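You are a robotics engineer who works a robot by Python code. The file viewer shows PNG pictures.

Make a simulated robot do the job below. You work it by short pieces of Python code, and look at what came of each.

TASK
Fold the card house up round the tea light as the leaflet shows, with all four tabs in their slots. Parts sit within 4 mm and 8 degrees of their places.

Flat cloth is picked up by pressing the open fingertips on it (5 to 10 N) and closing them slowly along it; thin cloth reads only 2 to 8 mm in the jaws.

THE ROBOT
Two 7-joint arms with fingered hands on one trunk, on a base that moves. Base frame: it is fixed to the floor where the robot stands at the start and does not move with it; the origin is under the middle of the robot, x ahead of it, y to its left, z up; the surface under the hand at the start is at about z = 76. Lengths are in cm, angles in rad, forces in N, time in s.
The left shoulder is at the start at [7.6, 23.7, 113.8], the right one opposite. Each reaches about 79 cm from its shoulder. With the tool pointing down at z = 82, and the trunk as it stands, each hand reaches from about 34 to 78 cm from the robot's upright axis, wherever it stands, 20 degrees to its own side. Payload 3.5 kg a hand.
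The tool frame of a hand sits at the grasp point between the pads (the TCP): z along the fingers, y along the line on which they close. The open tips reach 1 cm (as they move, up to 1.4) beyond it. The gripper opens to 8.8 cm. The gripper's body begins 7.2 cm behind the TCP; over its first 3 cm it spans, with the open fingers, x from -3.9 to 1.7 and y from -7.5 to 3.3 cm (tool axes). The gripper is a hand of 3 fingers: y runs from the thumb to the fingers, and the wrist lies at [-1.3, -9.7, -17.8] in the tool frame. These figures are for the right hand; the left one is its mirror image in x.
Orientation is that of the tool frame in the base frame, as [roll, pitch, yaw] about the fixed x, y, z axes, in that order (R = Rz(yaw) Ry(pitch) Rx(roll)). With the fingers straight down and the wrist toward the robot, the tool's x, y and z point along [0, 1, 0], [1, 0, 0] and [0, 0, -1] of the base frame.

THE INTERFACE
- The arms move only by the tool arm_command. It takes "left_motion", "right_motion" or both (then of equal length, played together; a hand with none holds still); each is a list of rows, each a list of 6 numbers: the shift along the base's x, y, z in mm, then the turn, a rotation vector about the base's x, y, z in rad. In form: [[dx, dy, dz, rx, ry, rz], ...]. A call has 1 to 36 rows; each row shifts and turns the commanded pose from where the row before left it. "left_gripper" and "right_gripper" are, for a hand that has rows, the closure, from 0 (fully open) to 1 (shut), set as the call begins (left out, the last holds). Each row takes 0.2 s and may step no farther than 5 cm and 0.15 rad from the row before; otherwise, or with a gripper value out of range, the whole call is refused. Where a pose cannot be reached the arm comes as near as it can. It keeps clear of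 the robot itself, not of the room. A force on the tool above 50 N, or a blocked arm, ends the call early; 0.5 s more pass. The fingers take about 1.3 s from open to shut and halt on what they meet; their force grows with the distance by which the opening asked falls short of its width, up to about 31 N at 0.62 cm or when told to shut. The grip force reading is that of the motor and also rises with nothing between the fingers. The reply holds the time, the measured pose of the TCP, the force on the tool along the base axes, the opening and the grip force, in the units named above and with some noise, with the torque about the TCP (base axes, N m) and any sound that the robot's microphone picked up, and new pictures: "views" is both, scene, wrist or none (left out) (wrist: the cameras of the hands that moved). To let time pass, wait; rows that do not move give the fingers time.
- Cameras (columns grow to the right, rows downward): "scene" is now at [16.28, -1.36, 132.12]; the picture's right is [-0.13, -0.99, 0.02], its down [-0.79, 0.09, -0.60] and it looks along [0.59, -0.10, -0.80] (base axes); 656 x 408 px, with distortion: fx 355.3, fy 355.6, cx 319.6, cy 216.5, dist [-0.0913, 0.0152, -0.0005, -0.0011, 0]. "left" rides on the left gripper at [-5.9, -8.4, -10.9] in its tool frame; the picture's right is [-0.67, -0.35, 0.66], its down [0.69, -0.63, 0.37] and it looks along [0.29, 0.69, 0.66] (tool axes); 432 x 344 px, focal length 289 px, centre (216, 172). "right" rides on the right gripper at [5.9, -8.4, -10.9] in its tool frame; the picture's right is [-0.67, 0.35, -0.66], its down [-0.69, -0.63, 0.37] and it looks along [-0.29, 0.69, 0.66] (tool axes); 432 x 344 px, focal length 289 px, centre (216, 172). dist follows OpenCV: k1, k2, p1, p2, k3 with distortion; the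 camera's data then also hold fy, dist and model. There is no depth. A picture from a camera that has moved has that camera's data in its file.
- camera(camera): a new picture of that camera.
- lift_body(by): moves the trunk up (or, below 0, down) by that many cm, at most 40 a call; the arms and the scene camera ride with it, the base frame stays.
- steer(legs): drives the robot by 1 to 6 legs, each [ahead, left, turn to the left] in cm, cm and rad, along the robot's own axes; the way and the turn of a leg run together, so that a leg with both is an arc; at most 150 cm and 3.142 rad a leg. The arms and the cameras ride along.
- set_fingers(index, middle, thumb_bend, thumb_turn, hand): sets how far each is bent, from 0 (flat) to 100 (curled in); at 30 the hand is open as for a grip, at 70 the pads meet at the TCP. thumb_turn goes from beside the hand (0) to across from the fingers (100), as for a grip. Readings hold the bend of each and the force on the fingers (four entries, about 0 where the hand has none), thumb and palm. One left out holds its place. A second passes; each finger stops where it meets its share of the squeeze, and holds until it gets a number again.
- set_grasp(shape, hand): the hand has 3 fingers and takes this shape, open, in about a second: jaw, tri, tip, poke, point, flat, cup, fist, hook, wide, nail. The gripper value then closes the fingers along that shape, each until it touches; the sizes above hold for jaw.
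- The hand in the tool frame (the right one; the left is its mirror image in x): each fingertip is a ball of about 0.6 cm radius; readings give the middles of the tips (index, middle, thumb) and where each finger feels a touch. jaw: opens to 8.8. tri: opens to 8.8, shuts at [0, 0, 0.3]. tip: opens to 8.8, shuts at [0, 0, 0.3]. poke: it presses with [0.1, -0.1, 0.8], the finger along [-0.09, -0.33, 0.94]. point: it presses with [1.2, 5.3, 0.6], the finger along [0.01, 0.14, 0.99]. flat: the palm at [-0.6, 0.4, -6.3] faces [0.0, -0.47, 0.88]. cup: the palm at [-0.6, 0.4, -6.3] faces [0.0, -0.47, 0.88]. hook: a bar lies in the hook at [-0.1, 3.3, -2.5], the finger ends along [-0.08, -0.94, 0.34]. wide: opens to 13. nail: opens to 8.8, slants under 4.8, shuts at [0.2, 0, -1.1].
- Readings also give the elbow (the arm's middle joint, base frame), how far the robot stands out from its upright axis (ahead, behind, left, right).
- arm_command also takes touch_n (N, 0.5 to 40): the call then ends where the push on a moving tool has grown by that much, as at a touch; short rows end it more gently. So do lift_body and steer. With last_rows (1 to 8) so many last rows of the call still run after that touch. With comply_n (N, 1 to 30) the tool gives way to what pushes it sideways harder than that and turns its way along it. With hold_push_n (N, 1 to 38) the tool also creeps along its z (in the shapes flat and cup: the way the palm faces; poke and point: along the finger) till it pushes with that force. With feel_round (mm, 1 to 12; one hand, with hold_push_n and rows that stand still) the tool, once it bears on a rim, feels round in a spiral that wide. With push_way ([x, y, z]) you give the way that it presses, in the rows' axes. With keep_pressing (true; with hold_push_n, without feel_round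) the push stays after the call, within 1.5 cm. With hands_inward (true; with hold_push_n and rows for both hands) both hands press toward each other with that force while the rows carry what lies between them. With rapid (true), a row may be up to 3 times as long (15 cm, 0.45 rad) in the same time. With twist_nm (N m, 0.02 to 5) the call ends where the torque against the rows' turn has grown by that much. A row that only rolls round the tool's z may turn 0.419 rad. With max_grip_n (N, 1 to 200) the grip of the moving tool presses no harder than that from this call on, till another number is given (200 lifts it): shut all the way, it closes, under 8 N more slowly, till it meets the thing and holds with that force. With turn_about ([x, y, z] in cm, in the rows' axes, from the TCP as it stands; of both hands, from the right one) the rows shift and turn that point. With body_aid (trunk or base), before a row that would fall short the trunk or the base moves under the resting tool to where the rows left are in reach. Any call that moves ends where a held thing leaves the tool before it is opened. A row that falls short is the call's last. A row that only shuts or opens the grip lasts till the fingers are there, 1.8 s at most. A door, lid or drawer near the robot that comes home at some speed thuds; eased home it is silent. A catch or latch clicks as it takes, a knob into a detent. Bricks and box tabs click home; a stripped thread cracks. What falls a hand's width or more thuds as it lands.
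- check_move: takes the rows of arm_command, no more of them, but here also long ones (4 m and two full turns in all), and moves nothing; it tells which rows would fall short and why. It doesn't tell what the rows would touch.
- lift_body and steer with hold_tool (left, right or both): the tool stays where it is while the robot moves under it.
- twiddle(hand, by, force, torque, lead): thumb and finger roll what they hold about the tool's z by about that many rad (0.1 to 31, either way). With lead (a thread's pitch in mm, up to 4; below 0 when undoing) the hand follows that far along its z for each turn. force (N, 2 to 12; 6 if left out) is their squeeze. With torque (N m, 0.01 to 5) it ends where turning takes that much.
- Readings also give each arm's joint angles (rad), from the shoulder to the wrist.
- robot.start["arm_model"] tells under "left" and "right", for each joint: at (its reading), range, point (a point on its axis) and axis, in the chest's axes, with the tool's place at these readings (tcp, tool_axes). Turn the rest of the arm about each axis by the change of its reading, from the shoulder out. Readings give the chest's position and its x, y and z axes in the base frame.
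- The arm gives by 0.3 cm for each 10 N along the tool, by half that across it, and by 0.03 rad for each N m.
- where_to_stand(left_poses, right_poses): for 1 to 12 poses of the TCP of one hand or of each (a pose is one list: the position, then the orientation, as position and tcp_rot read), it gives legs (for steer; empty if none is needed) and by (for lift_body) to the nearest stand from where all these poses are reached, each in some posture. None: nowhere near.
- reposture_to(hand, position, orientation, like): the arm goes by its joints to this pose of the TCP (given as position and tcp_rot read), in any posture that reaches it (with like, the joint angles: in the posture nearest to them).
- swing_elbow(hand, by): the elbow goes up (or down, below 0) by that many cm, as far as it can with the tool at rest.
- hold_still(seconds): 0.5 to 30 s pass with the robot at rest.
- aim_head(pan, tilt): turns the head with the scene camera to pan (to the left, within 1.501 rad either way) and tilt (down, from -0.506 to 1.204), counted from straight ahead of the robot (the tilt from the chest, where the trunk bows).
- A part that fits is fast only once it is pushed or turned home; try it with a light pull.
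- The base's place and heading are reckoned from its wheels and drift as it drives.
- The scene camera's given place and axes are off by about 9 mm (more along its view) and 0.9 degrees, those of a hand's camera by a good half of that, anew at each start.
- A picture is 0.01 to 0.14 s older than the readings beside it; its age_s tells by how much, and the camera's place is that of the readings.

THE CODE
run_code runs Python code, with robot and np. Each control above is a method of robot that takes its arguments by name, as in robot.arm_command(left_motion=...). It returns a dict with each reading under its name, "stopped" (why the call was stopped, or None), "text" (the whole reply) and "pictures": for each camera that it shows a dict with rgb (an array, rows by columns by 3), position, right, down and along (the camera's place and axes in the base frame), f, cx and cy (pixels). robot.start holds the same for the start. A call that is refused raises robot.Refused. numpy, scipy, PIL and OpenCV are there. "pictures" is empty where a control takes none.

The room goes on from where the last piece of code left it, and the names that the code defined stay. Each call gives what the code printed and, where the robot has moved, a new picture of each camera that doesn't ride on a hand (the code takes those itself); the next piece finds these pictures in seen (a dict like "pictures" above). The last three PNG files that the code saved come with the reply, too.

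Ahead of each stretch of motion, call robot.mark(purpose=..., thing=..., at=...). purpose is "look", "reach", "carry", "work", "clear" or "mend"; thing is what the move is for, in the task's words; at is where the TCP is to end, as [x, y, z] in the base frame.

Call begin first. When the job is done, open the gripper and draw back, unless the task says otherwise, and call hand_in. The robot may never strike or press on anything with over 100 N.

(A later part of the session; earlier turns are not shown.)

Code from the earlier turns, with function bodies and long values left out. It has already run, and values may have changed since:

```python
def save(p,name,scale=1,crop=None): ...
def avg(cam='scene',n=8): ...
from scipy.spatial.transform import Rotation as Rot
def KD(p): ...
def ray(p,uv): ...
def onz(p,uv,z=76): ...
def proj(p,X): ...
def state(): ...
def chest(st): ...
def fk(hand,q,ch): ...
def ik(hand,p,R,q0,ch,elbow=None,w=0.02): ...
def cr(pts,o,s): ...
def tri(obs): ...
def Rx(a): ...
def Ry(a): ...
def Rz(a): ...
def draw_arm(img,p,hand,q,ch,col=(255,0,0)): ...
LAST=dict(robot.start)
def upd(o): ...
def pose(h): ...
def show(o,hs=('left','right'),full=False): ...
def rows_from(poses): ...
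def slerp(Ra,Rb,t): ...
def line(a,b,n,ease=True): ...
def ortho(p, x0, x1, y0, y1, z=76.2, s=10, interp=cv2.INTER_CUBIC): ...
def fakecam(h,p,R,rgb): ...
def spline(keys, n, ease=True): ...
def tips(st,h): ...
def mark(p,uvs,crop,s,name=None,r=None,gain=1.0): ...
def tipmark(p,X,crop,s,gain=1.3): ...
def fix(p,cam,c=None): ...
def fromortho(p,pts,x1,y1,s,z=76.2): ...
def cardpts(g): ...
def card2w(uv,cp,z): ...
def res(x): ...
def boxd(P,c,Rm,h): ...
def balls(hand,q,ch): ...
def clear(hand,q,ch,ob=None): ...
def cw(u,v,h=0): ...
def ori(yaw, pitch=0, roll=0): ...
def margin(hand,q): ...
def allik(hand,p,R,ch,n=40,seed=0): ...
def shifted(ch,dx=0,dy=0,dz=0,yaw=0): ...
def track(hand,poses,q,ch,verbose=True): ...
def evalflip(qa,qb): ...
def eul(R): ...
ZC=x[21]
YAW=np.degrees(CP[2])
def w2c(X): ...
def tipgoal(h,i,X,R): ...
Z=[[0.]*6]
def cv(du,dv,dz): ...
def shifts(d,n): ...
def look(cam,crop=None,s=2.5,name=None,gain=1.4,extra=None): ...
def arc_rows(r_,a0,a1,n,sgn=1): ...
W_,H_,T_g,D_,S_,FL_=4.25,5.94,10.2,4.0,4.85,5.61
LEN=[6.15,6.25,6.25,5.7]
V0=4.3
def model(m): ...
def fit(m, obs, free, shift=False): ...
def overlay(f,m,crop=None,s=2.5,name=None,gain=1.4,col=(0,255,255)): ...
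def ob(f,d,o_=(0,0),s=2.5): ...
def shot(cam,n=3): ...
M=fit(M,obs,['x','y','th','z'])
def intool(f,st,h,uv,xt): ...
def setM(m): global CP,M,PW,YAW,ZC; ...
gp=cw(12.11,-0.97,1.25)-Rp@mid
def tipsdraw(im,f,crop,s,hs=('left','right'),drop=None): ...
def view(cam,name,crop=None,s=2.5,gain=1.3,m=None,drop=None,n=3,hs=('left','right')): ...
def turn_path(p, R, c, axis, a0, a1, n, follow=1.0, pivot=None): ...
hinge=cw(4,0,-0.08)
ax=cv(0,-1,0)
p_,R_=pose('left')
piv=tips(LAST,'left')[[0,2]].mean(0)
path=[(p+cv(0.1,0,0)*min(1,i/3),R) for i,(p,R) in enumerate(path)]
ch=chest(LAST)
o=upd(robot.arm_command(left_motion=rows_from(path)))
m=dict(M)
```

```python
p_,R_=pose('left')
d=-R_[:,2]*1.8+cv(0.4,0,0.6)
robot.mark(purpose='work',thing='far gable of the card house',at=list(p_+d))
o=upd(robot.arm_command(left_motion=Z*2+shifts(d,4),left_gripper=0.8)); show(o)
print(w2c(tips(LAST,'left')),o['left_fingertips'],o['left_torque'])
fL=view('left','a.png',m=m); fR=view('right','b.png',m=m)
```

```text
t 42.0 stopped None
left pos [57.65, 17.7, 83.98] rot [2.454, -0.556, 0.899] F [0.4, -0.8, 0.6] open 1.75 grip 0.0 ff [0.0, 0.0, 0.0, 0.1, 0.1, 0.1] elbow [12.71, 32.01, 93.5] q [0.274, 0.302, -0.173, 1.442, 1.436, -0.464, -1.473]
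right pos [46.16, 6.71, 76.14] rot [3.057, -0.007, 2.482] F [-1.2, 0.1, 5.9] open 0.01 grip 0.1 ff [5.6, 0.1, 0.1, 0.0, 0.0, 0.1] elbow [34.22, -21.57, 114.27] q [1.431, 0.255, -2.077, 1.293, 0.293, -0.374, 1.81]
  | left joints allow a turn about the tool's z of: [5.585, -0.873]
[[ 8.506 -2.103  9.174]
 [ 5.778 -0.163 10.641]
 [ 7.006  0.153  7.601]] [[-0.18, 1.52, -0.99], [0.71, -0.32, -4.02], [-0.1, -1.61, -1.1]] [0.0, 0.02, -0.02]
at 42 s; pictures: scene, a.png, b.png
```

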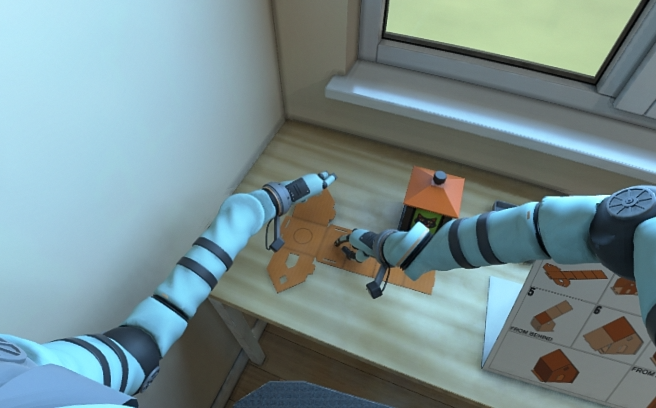

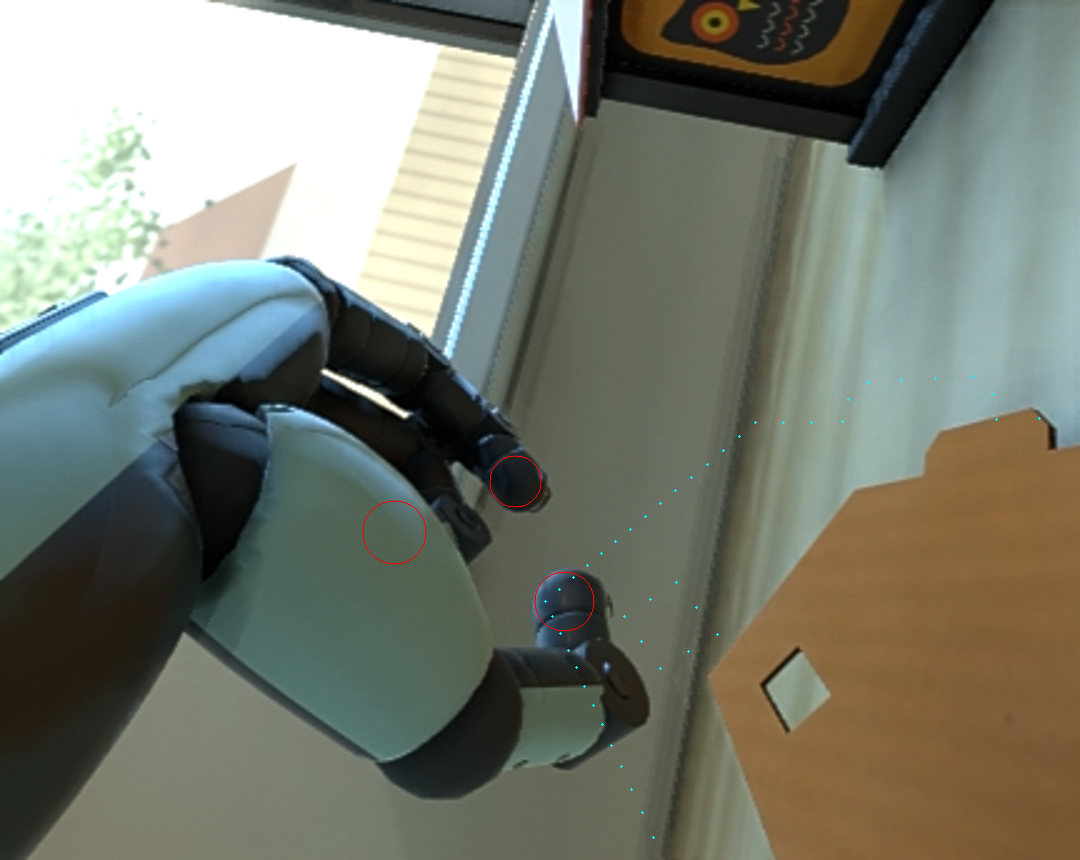

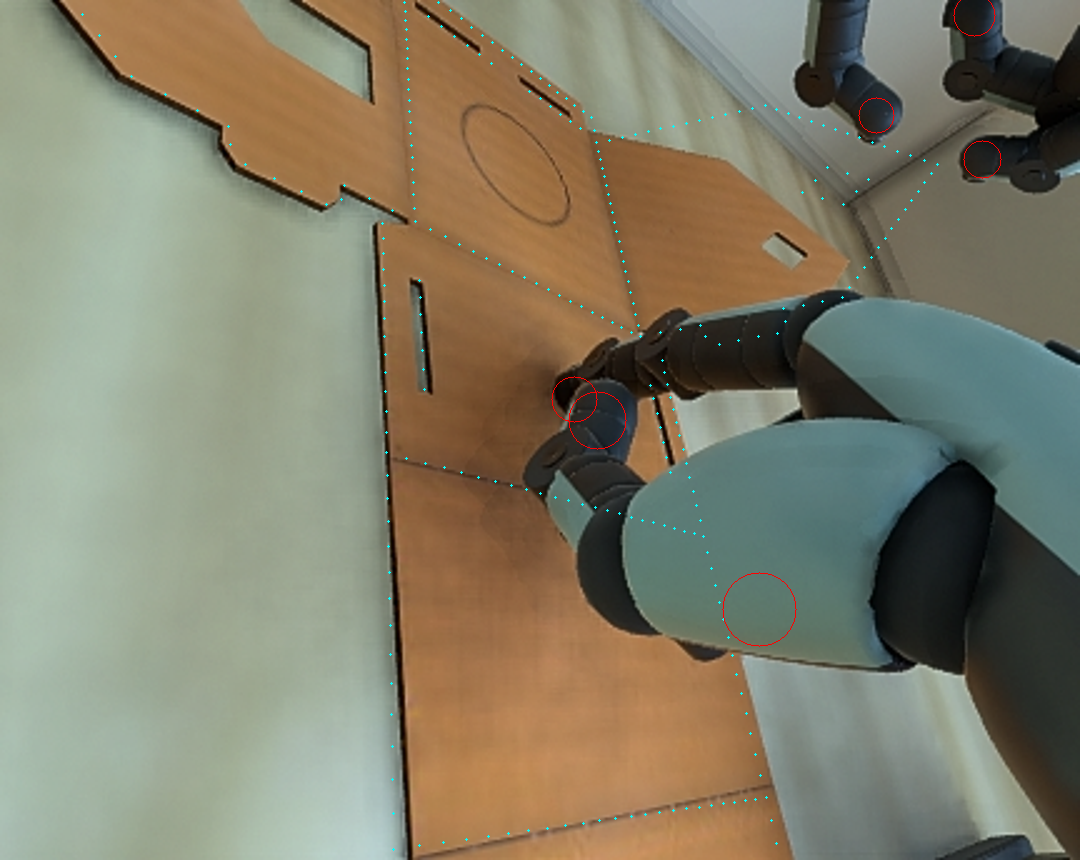

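```python
obs=ob(fL,dict(ft=(708,677),feR=(853,491),fD2=(761,686),fD0=(830,693),fT0=(1055,449)))+ob(fR,dict(hnR=(408,220),sn=(378,223),c1n=(391,459),flf=(579,106),hfL=(591,131),neR=(121,73),c2n=(410,856),c2f=(771,786),ft=(849,261),feL=(727,160)))
m=fit(dict(M,gf=25),obs,['x','y','th','gf']); setM(m)
print(w2c(tips(LAST,'left')),w2c(tips(LAST,'right')))
```

```text
{'x': 48.75, 'y': 19.53, 'th': -3.18, 'gf': 20.57} res [ 1.1 -0.5 -1.3  0.1  0.6 -1.3 -1.6 -0.7 -9.7  1.1 -0.8 -0.3 -1.6 -0.3 -1.6 -0.5 -0.5 -0.9 -2.6 -0.4 -2.8  3.  -0.5 -0.3 -1.1 -1.2 -2.5  1.6 -1.8  1.3]
[[ 8.816 -2.521  9.174]
 [ 6.165 -0.476 10.641]
 [ 7.405 -0.208  7.601]] [[  0.108  -8.086   0.463]
 [ -1.725 -14.314   4.643]
 [ -1.745 -10.109   2.453]]
at 42 s; pictures: none, as the robot has not moved
```

```python
def gab_ball(sg,a,r_,v=0,off=0.72):
    a=np.radians(a); return cw(sg*(D_+r_*np.cos(a)+off*np.sin(a)),v,r_*np.sin(a)-off*np.cos(a))
def tp(X,R,t): return (np.array(X)-R@np.array(t),R)
tI=np.array([-0.1,2.65,-1.05])
p_,R_=pose('left')
Ra=ori(YAW-15,-12)
keys=[(p_,R_),tp(cw(13.0,-1.0,8.0),slerp(R_,Ra,0.55),tI),tp(cw(15.2,-0.4,4.2),Ra,tI),tp(cw(14.9,-0.3,2.4),Ra,tI)]
path=spline(keys,11)
path+= [tp(cw(13.9,-0.15,2.3),Ra,tI),tp(gab_ball(1,22,9.1),Ra,tI)]
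angs=np.linspace(22,120,13)[1:]
path+=[tp(gab_ball(1,a,9.1),ori(YAW-15,-12+17*(a-22)/98),tI) for a in angs]
ch=chest(LAST); q=np.array(LAST['left_joint angles'])
for i,pp in enumerate(path):
    q=track('left',[pp],q,ch,i%5==0); 
    T_=w2c(pp[0]+np.array([[-0.1,2.65,-1.05],[-0.16,-2.77,-1.26]])@pp[1].T)
    if i<14: print(i,T_.round(1).tolist(),'thumb above gable',round(float(T_[1,2]*np.cos(.36)-(T_[1,0]-4)*np.sin(.36)),2))
rows=rows_from(path); print(np.abs(np.array(rows)).max(0)); print(robot.check_move(left_motion=rows)['text'])
```

```text
[57.6 17.7 84. ] [ 0.28  0.3  -0.17  1.44  1.42 -0.46 -1.46] 0.0 m 0.7 [12.7 32.1 93.6] {'wall': (6.3, 'upper'), 'table': (4.9, 'cam')}
0 [[9.3, -3.3, 9.9], [6.7, 0.6, 7.0]] thumb above gable 5.63
1 [[9.8, -2.9, 9.8], [6.9, 0.8, 7.1]] thumb above gable 5.66
2 [[10.4, -2.5, 9.6], [7.1, 1.1, 7.2]] thumb above gable 5.65
3 [[11.2, -1.9, 9.3], [7.4, 1.4, 7.2]] thumb above gable 5.58
4 [[11.9, -1.5, 8.8], [7.7, 1.6, 7.2]] thumb above gable 5.44
[59.7 19.4 82.8] [ 0.47  0.06  0.11  1.4   0.67 -1.09 -0.44] 0.0 m 0.46 [18.  25.1 94.6] {}
5 [[12.7, -1.1, 8.3], [8.1, 1.6, 7.2]] thumb above gable 5.24
6 [[13.5, -0.9, 7.6], [8.6, 1.5, 7.1]] thumb above gable 5.0
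7 [[14.3, -0.7, 6.7], [9.2, 1.2, 7.0]] thumb above gable 4.7
8 [[14.8, -0.5, 5.8], [9.7, 1.0, 6.7]] thumb above gable 4.21
9 [[15.2, -0.4, 4.8], [10.0, 0.9, 6.0]] thumb above gable 3.53
[61.2 19.3 79.5] [ 0.85  0.06  0.24  0.83  0.49 -1.38  0.06] 0.0 m 0.46 [ 27.3  22.9 101.8] {}
10 [[15.2, -0.4, 3.8], [10.1, 0.9, 5.1]] thumb above gable 2.65
11 [[14.9, -0.3, 2.4], [9.8, 1.0, 3.7]] thumb above gable 1.45
12 [[13.9, -0.1, 2.3], [8.8, 1.2, 3.6]] thumb above gable 1.71
13 [[12.7, -0.0, 2.7], [7.6, 1.3, 4.1]] thumb above gable 2.54
[57.7 19.9 80.6] [ 0.67 -0.01  0.26  1.19  0.52 -1.54  0.09] 0.0 m 0.39 [22.8 22.3 97.8] {}
[52.6 20.1 84. ] [ 0.45 -0.1   0.25  1.63  0.59 -1.68  0.08] 0.0 m 0.3 [16.9 20.8 94.3] {}
[46.4 20.4 83.1] [ 0.17 -0.15  0.2   1.91  0.64 -1.57 -0.03] 0.0 m 0.25 [ 8.9 20.1 91.9] {}
[12.714  4.142 13.848  0.008  0.158  0.088]
every row is in reach
left fingertips at the last pose, as now bent (base frame): [[47.7, 19.8, 84.2], [46.0, 21.3, 87.0], [44.7, 20.8, 84.0]]
at 42 s; pictures: scene
```

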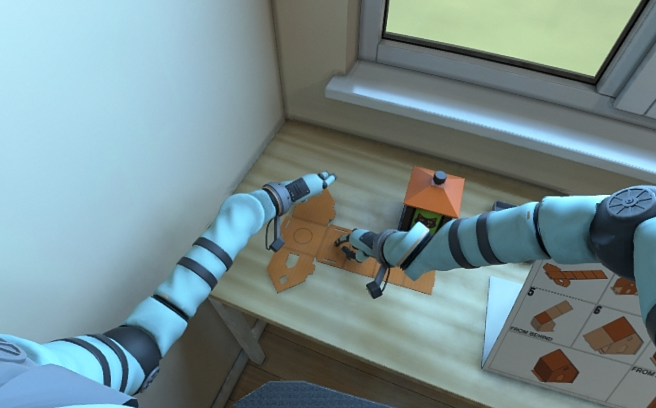

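```python
path=spline(keys,14)+[tp(cw(13.9,-0.15,2.3),Ra,tI),tp(gab_ball(1,22,9.1),Ra,tI)]+[tp(gab_ball(1,a,9.1),ori(YAW-15,-12+17*(a-22)/98),tI) for a in angs]
rows=rows_from(path); print(np.linalg.norm(np.array(rows)[:,3:],axis=1).max())
robot.mark(purpose='work',thing='far gable of the card house',at=list(path[-1][0]))
o=upd(robot.arm_command(left_motion=rows,left_gripper=0.53)); show(o)
print(w2c(tips(LAST,'left')),o['left_fingertips'],o['left_torque'])
m=dict(M,gf=120)
fL=view('left','a.png',m=m); fR=view('right','b.png',m=m)
```

```text
0.1420064161362992
t 48.9 stopped None
left pos [46.37, 20.39, 83.02] rot [3.05, -0.003, 1.251] F [0.1, 0.4, 1.3] open 4.08 grip 0.1 ff [0.5, 0.0, 0.0, 0.1, 0.1, 0.0] elbow [9.02, 31.4, 92.49] q [0.157, 0.265, -0.124, 1.902, 0.737, -1.417, 0.344]
right pos [46.21, 6.77, 76.23] rot [3.059, -0.006, 2.481] F [-0.8, 0.2, 4.4] open 8.04 grip 0.0 ff [5.2, 0.0, 0.1, 0.0, 0.1, 0.0] elbow [33.97, -21.47, 114.31] q [1.428, 0.251, -2.077, 1.288, 0.3, -0.372, 1.803]
  | left joints allow a turn about the tool's z of: [4.712, -0.873]
[[-0.018  0.101  8.193]
 [-2.905  1.579 10.816]
 [-5.112  1.471  7.679]] [[0.03, 2.6, -1.12], [0.71, -0.32, -4.02], [0.02, -2.7, -1.09]] [0.01, 0.01, 0.03]
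at 49 s; pictures: scene, a.png, b.png
```

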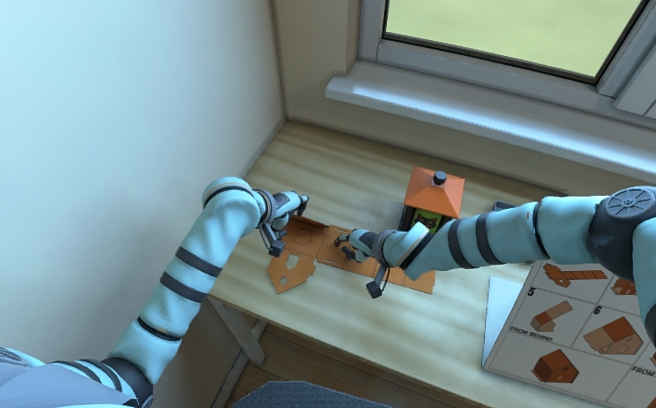

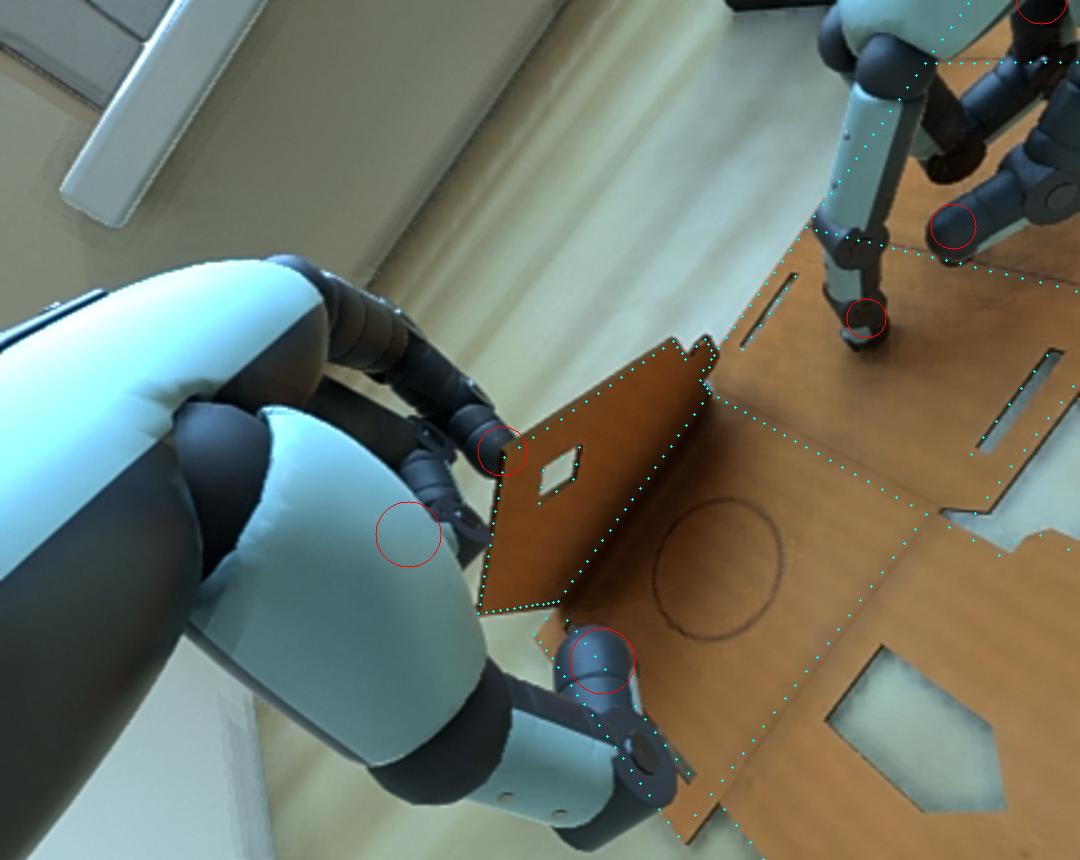

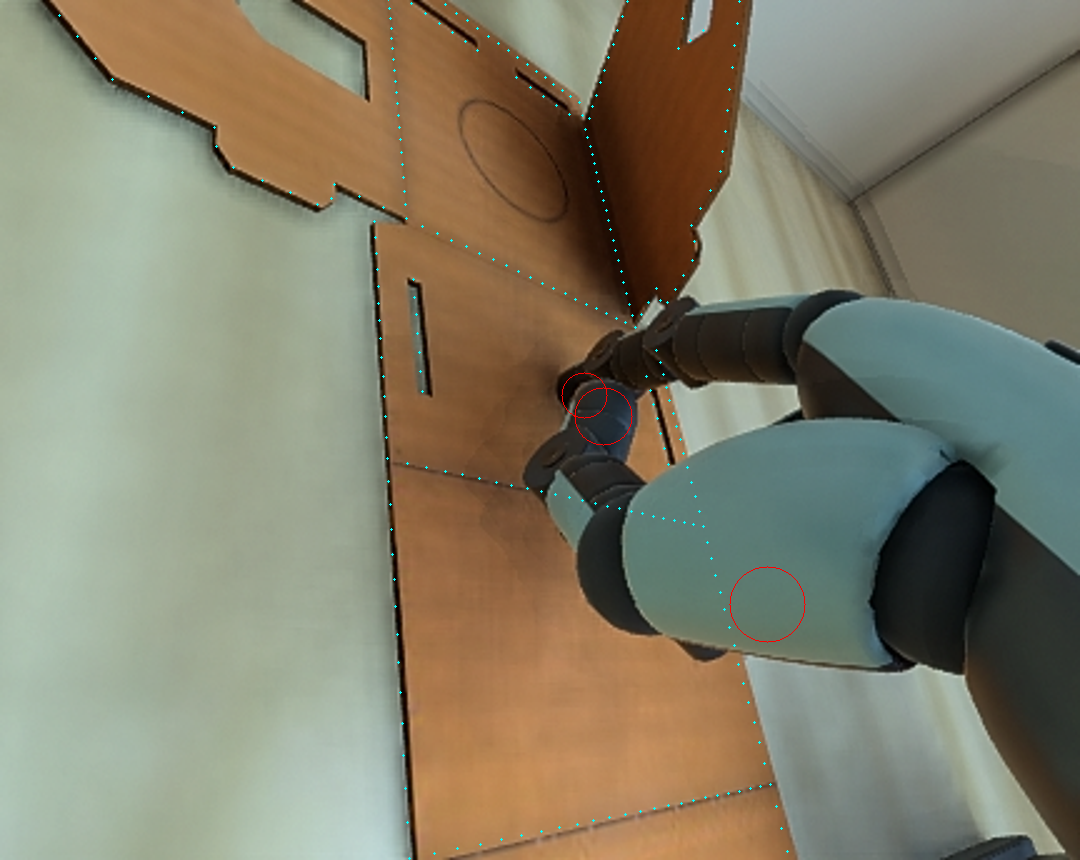

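```python
obs=ob(fL,dict(ft=(505,449),feR=(671,339),feL=(481,613),fln=(687,843),hnR=(942,511),sn=(991,513)))+ob(fR,dict(hnR=(406,221),sn=(375,225),c1n=(391,463),hfL=(583,120),neR=(112,76),feR=(725,176)))
m120=fit(dict(M,gf=120),obs,['x','y','th','gf'])
p_,R_=pose('left')
path=[(p_,R_)]+[tp(gab_ball(1,a,9.1),R_,tI) for a in (113,104,95,87,80)]
robot.mark(purpose='work',thing='far gable of the card house',at=list(path[-1][0]))
o=upd(robot.arm_command(left_motion=rows_from(path))); show(o)
m=dict(m120,gf=90)
fL=view('left','a.png',m=m); fR=view('right','b.png',m=m)
```

```text
{'x': 48.59, 'y': 19.46, 'th': -2.39, 'gf': 118.77} res [-1.1  0.8  0.7 -0.5 -0.7  0.   0.2 -1.  -3.4  0.3 -3.4 -1.3 -1.3 -0.1 -1.8 -0.1 -1.7  0.9 -0.8  2.4 -3.   3.3 -0.7 -1.8]
t 50.3 stopped None
left pos [52.64, 20.07, 83.78] rot [3.053, -0.004, 1.252] F [-1.0, -0.2, 0.1] open 4.09 grip 0.1 ff [0.0, 0.1, 0.1, 0.0, 0.0, 0.0] elbow [14.86, 30.89, 94.27] q [0.351, 0.265, -0.113, 1.679, 0.75, -1.381, 0.321]
right pos [46.19, 6.72, 76.26] rot [3.059, -0.006, 2.481] F [0.0, 0.1, 3.9] open 8.04 grip 0.0 ff [4.3, 0.0, 0.0, 0.1, 0.0, 0.0] elbow [34.17, -21.64, 114.23] q [1.429, 0.255, -2.077, 1.295, 0.3, -0.377, 1.803]
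  | left joints allow a turn about the tool's z of: [2.443, -0.873]
at 50 s; pictures: scene, a.png, b.png
```

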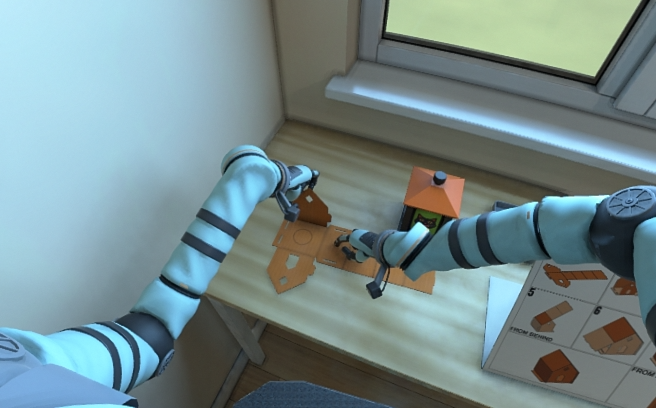

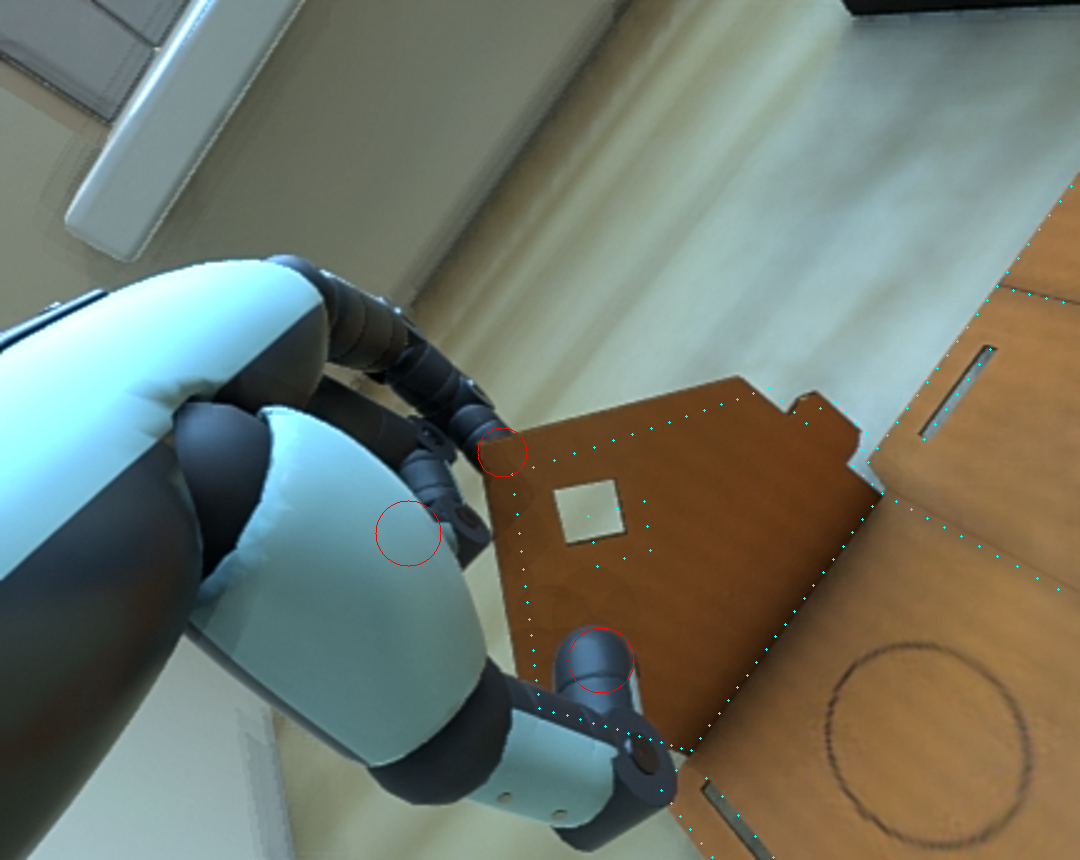

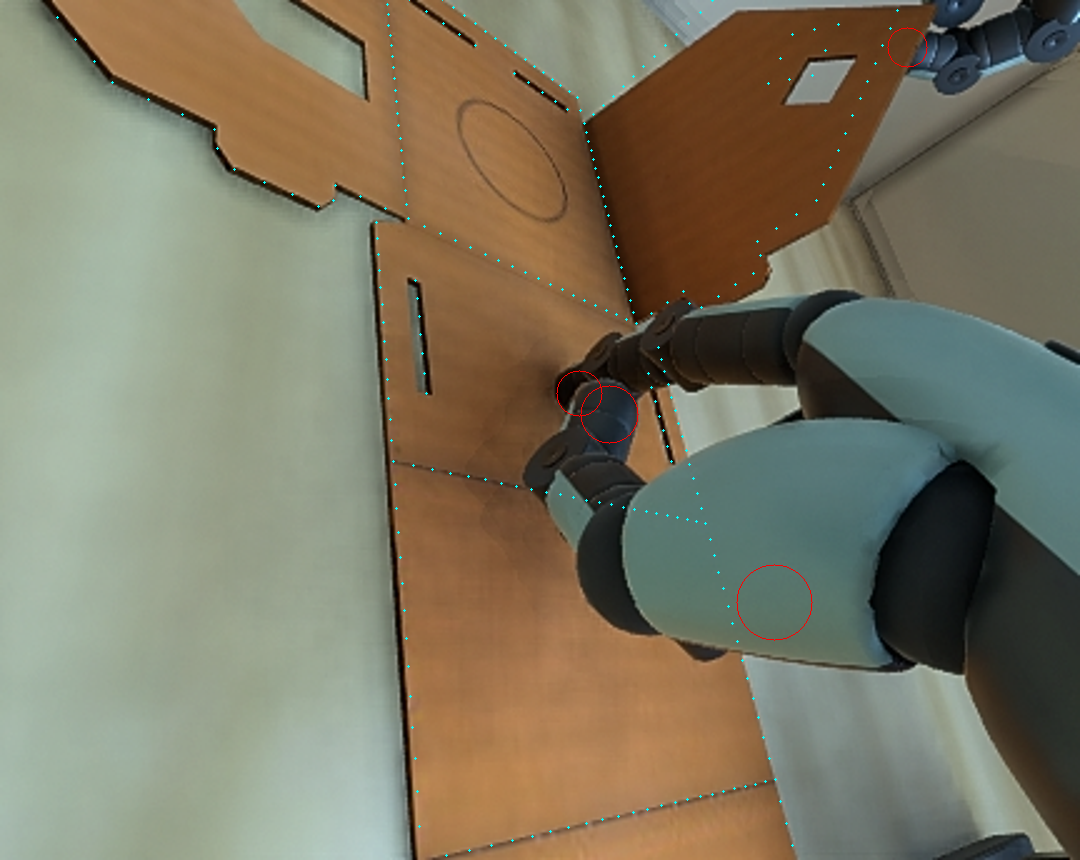

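```python
obs=ob(fL,dict(ft=(480,442),feR=(739,377),hfR=(883,493),hfL=(693,752),sf=(868,465),c1f=(998,286)))+ob(fR,dict(hnR=(406,221),sn=(374,225),c1n=(389,461),hfL=(585,122),neR=(111,76),feR=(828,223),feL=(738,12),ft=(934,5)))
m=fit(dict(M,gf=80),obs,['x','y','th','gf']); setM(m)
T_=w2c(tips(LAST,'left'))[0]; a=np.radians(m['gf']); print(T_,'ball off the inner face',(T_[0]-4)*np.sin(a)-T_[2]*np.cos(a))
mark(fR,[],(340,0,432,60),10,'a.png',gain=1.8);
```

```text
{'x': 48.54, 'y': 19.48, 'th': -2.37, 'gf': 79.9} res [ 0.1 -0.9 -0.  -0.8  0.   0.3 -0.6  0.   0.3 -1.   0.1  0.4 -0.1 -1.5 -0.1 -1.6  0.7 -0.1 -0.9  0.2 -0.8  1.7  1.2 -1.9  0.7 -1.   2.6 -0.5]
[6.471 0.105 8.946] ball off the inner face 0.8642324207978831
at 50 s; pictures: a.png
```

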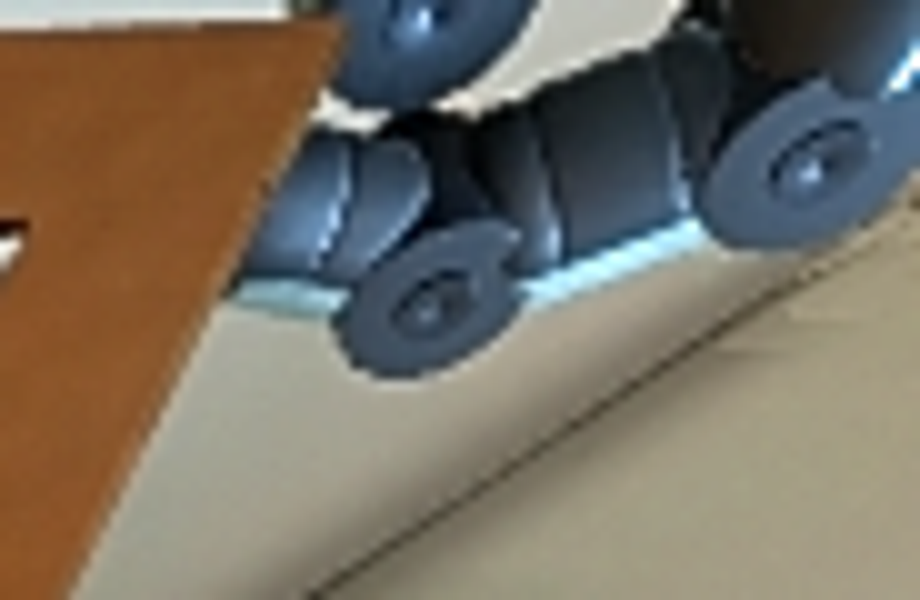

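```python
p_,R_=pose('left'); tI=np.array([0.0,2.6,-1.1])
path=[(p_,R_)]+[tp(gab_ball(1,a,9.1,off=0.6),R_,tI) for a in (92,104,115,123,129,131)]
robot.mark(purpose='work',thing='far gable of the card house',at=list(path[-1][0]))
o=upd(robot.arm_command(left_motion=rows_from(path))); show(o,('left',)); print(w2c(tips(LAST,'left')))
fL1=view('left','c.png',m=dict(M,gf=131),n=1); fR1=shot('right',1)
path=[path[-1]]+[tp(gab_ball(1,a,9.1,off=0.7),R_,tI) for a in (122,110,98,88,82)]
o=upd(robot.arm_command(left_motion=rows_from(path))); show(o,('left',)); print(w2c(tips(LAST,'left')))
m=dict(M,gf=90)
fL=view('left','a.png',m=m); fR=view('right','b.png',m=m)
```

```text
t 52.0 stopped None
left pos [44.72, 20.29, 82.06] rot [3.051, -0.004, 1.252] F [-0.5, -0.3, 1.0] open 4.11 grip 0.1 ff [0.6, 0.0, 0.0, 0.0, 0.0, 0.0] elbow [7.11, 31.65, 92.22] q [0.098, 0.26, -0.134, 1.939, 0.712, -1.389, 0.33]
  | left joints allow a turn about the tool's z of: [4.712, -0.698]
[[-1.306 -0.013  7.174]
 [-4.32   1.511  9.857]
 [-6.53   1.436  6.721]]
t 53.5 stopped None
left pos [52.03, 19.99, 83.82] rot [3.053, -0.004, 1.252] F [0.0, -0.3, -0.4] open 4.11 grip 0.0 ff [0.0, 0.0, 0.1, 0.1, 0.0, 0.1] elbow [14.39, 30.63, 93.96] q [0.333, 0.262, -0.113, 1.705, 0.749, -1.391, 0.328]
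  | left joints allow a turn about the tool's z of: [4.363, -0.873]
[[ 6.013 -0.011  8.929]
 [ 3.004  1.511 11.619]
 [ 0.788  1.438  8.487]]
at 53 s; pictures: scene, c.png, a.png, b.png
```

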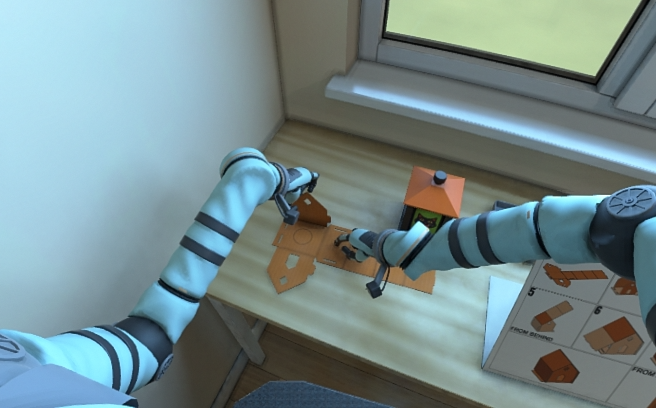

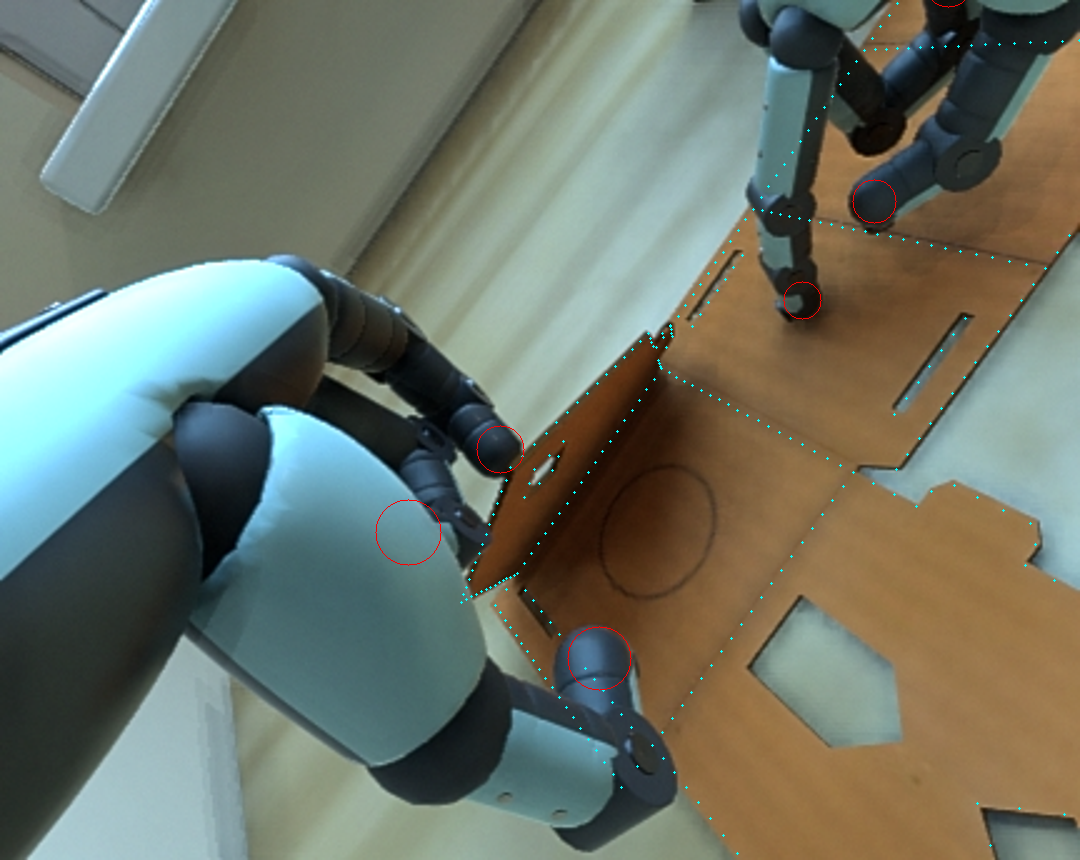

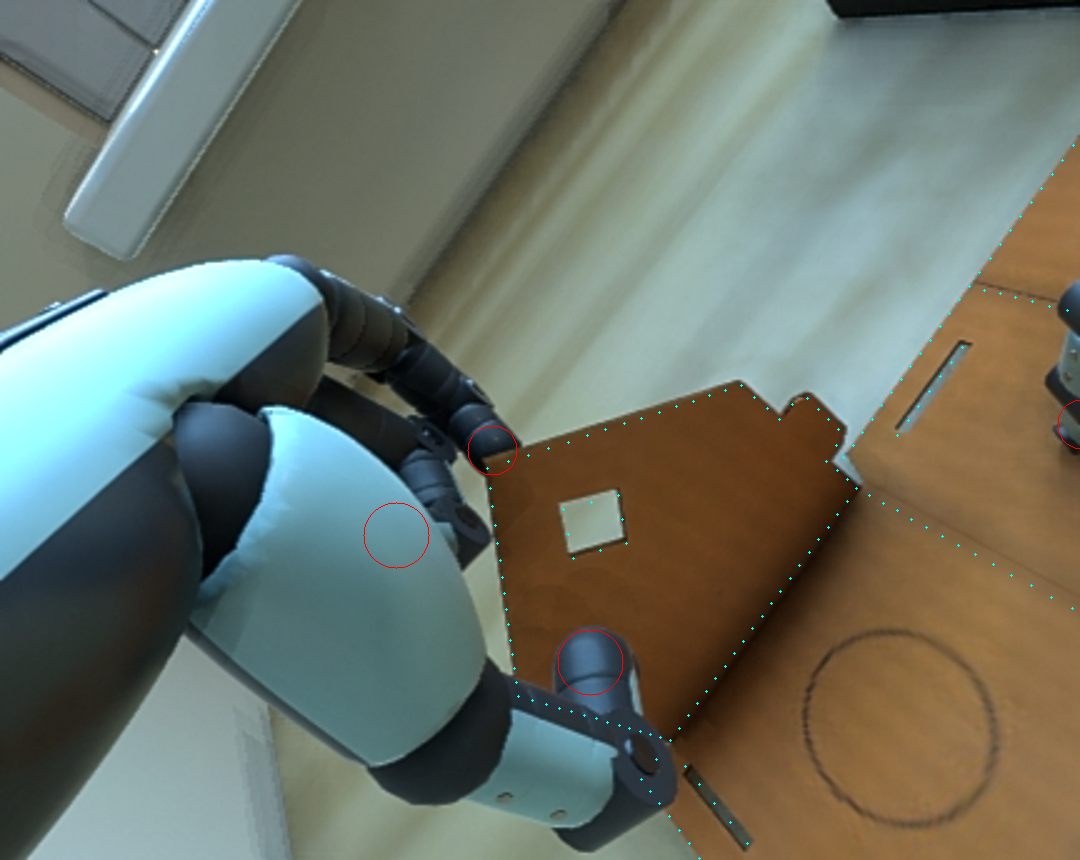

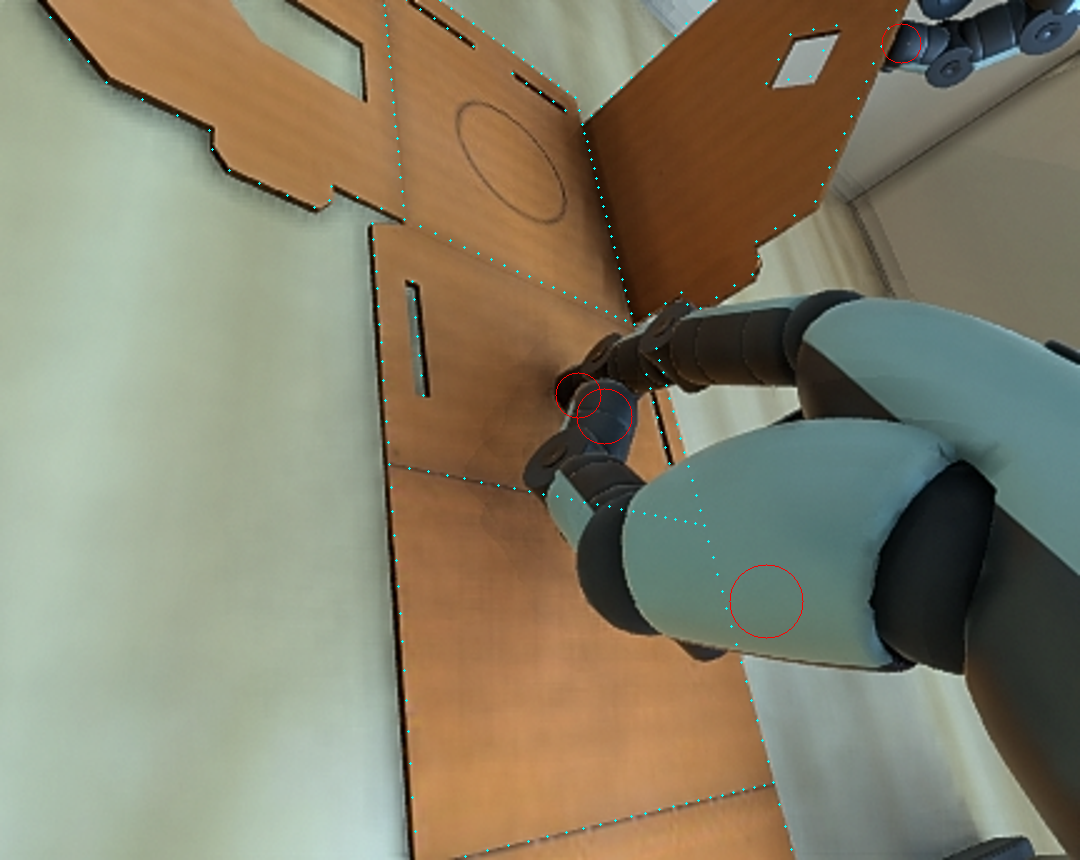

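```python
TH=0.16
def model(m,side=None):
    # hinges lie in the mid-plane; side: dict panel -> +1 inner face, -1 outer face
    side=side or m.get('side',{}); pts={}; z0=-TH/2
    for k,sg,a in (('f',1,m['gf']),('n',-1,m['gn'])):
        a=np.radians(a); d=np.array([sg*np.cos(a),0,np.sin(a)]); n=np.array([-sg*np.sin(a),0,np.cos(a)])*TH/2*side.get(k,1)
        def gab(r_,v): return np.array([sg*D_,v,z0])+d*r_+n
        pts[k+'t']=gab(T_g,0); pts[k+'eL']=gab(H_,W_); pts[k+'eR']=gab(H_,-W_)
        pts['h'+k+'L']=np.array([sg*(D_-TH/2*min(1,np.tan(a/2))),W_,0]); pts['h'+k+'R']=pts['h'+k+'L']*[1,-1,1]
        for nm,r_,v in (('T0',1.78,-W_),('T1',1.85,-4.7),('T2',2.17,-5.04),('T3',3.85,-5.04),('T4',4.17,-4.7),('T5',4.24,-W_),('D0',6.0,0),('D1',7.04,0.83),('D2',8.07,0),('D3',7.04,-0.83)): pts[k+nm]=gab(r_,v)
    pts['flf']=np.array([D_,FL_,0]);pts['fln']=np.array([-D_,FL_,0])
    for k,sg in (('f',1),('n',-1)):
        pts['F'+k+'0']=np.array([sg*0.8,4.4,0]);pts['F'+k+'1']=np.array([sg*3.2,4.4,0])
    o_=np.array([0,-V0,z0]); a=0
    for i in range(4):
        a+=np.radians(m['a%d'%i]); d=np.array([0,-np.cos(a),np.sin(a)]); n=np.array([0,np.sin(a),np.cos(a)])*TH/2*side.get(i,1)
        if i==0:
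            for k,sg in (('f',1),('n',-1)):
                pts['s'+k]=o_+n+d*0.5+[sg*S_,0,0]; pts['S'+k+'0']=o_+n+d*1.68+[sg*3.98,0,0]; pts['S'+k+'1']=o_+n+d*4.49+[sg*3.98,0,0]
        o_=o_+d*LEN[i]; nm=['c1','c2','c3','e'][i]
        pts[nm+'f']=o_+n+[S_,0,0]; pts[nm+'n']=o_+n+[-S_,0,0]
    Rm=Rz(m['th'])@Rx(m.get('rx',0))@Ry(m.get('ry',0)); t=np.array([m['x'],m['y'],m['z']])
    return {k:Rm@v+t for k,v in pts.items()}
oL=ob(fL,dict(ft=(486,458),feR=(741,380),hfR=(861,485),sf=(846,455),c1f=(976,281),fD0=(625,540),fD2=(559,502)))
oR=ob(fR,dict(hnR=(403,222),sn=(371,227),c1n=(387,464),hfL=(582,125),neR=(107,77),feR=(817,208),fD0=(773,88),fD2=(838,31),c2f=(772,783)))
fit(dict(M,gf=88),oL,['x','y','th','gf']);fit(dict(M,gf=88),oR,['x','y','th','gf'])
m=fit(dict(M,gf=88),oL+oR,['x','y','th','gf','z']); m=fit(dict(M,gf=88),oL+oR,['x','y','th','gf']); setM(m)
```

```text
{'x': 48.59, 'y': 19.45, 'th': -3.19, 'gf': 87.87} res [-0.2  0.1 -0.1  0.6 -0.1  0.7 -0.  -0.  -0.4  1.2  0.1 -1.5  1.2 -0.4]
{'x': 48.56, 'y': 19.45, 'th': -2.67, 'gf': 87.65} res [ 0.5 -1.2  0.4 -1.6  0.2 -0.3 -0.1 -0.2 -0.3  1.6 -0.7 -0.4 -2.2  0.7  0.3  1.3  0.2  0.8]
{'x': 48.54, 'y': 19.42, 'th': -2.73, 'gf': 87.87, 'z': 76.22} res [-0.3  0.2 -0.2  0.4 -0.1  0.6 -0.2 -0.1 -1.2  0.8  0.2 -1.3  1.2 -0.3  0.5 -1.3  0.4 -1.8  0.1 -0.1  0.1 -0.3 -0.8  1.1 -0.3 -0.5 -1.8  0.3  0.7  0.8  0.7
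  1.6]
{'x': 48.57, 'y': 19.43, 'th': -2.81, 'gf': 87.79} res [-0.2  0.4 -0.3  0.7 -0.2  0.8 -0.2  0.1 -1.2  1.2  0.2 -1.2  1.2 -0.2  0.4 -1.   0.3 -1.6 -0.2 -0.2  0.1  0.1 -0.5  1.5 -0.7 -0.1 -2.1  0.9  0.4  1.4  0.
  1.5]
at 53 s; pictures: none, as the robot has not moved
```

```python
p_,R_=pose('left')
path=[(p_,R_)]+[tp(gab_ball(1,a,9.1,off=0.6),R_,tI) for a in (96,110,122,130,133.5,134.5)]
robot.mark(purpose='work',thing='far gable of the card house',at=list(path[-1][0]))
o=upd(robot.arm_command(left_motion=rows_from(path))); T_=w2c(tips(LAST,'left'))[0]; print(T_,np.degrees(np.arctan2(T_[2]+.08,T_[0]-4)),np.degrees(np.arctan2(7.174+.08,-1.306-4)))
fL1=view('left','c.png',m=dict(M,gf=134),n=1); fR1=shot('right',1)
path=[path[-1]]+[tp(gab_ball(1,a,9.1,off=0.7),R_,tI) for a in (125,112,100,90,85)]
o=upd(robot.arm_command(left_motion=rows_from(path))); show(o); print(w2c(tips(LAST,'left')))
m=dict(M,gf=90)
fL=view('left','a.png',m=m); fR=view('right','b.png',m=m)
```

```text
[-1.762  0.049  6.891] 129.57380020635017 126.18392140244978
t 56.7 stopped None
left pos [51.67, 20.08, 83.89] rot [3.053, -0.003, 1.251] F [0.7, 0.4, -0.6] open 4.14 grip 0.1 ff [0.0, 0.0, 0.0, 0.0, 0.0, 0.0] elbow [14.12, 30.89, 93.71] q [0.321, 0.258, -0.11, 1.716, 0.747, -1.395, 0.323]
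right pos [46.26, 6.82, 76.11] rot [3.06, -0.005, 2.482] F [-0.5, -0.7, 5.2] open 0.01 grip 0.0 ff [5.3, 0.0, 0.0, 0.0, 0.1, 0.0] elbow [34.05, -21.56, 114.41] q [1.429, 0.253, -2.075, 1.293, 0.304, -0.377, 1.801]
  | left joints allow a turn about the tool's z of: [4.363, -0.873]
[[ 5.623  0.15   8.998]
 [ 2.605  1.654 11.688]
 [ 0.389  1.563  8.557]]
at 57 s; pictures: scene, c.png, a.png, b.png
```

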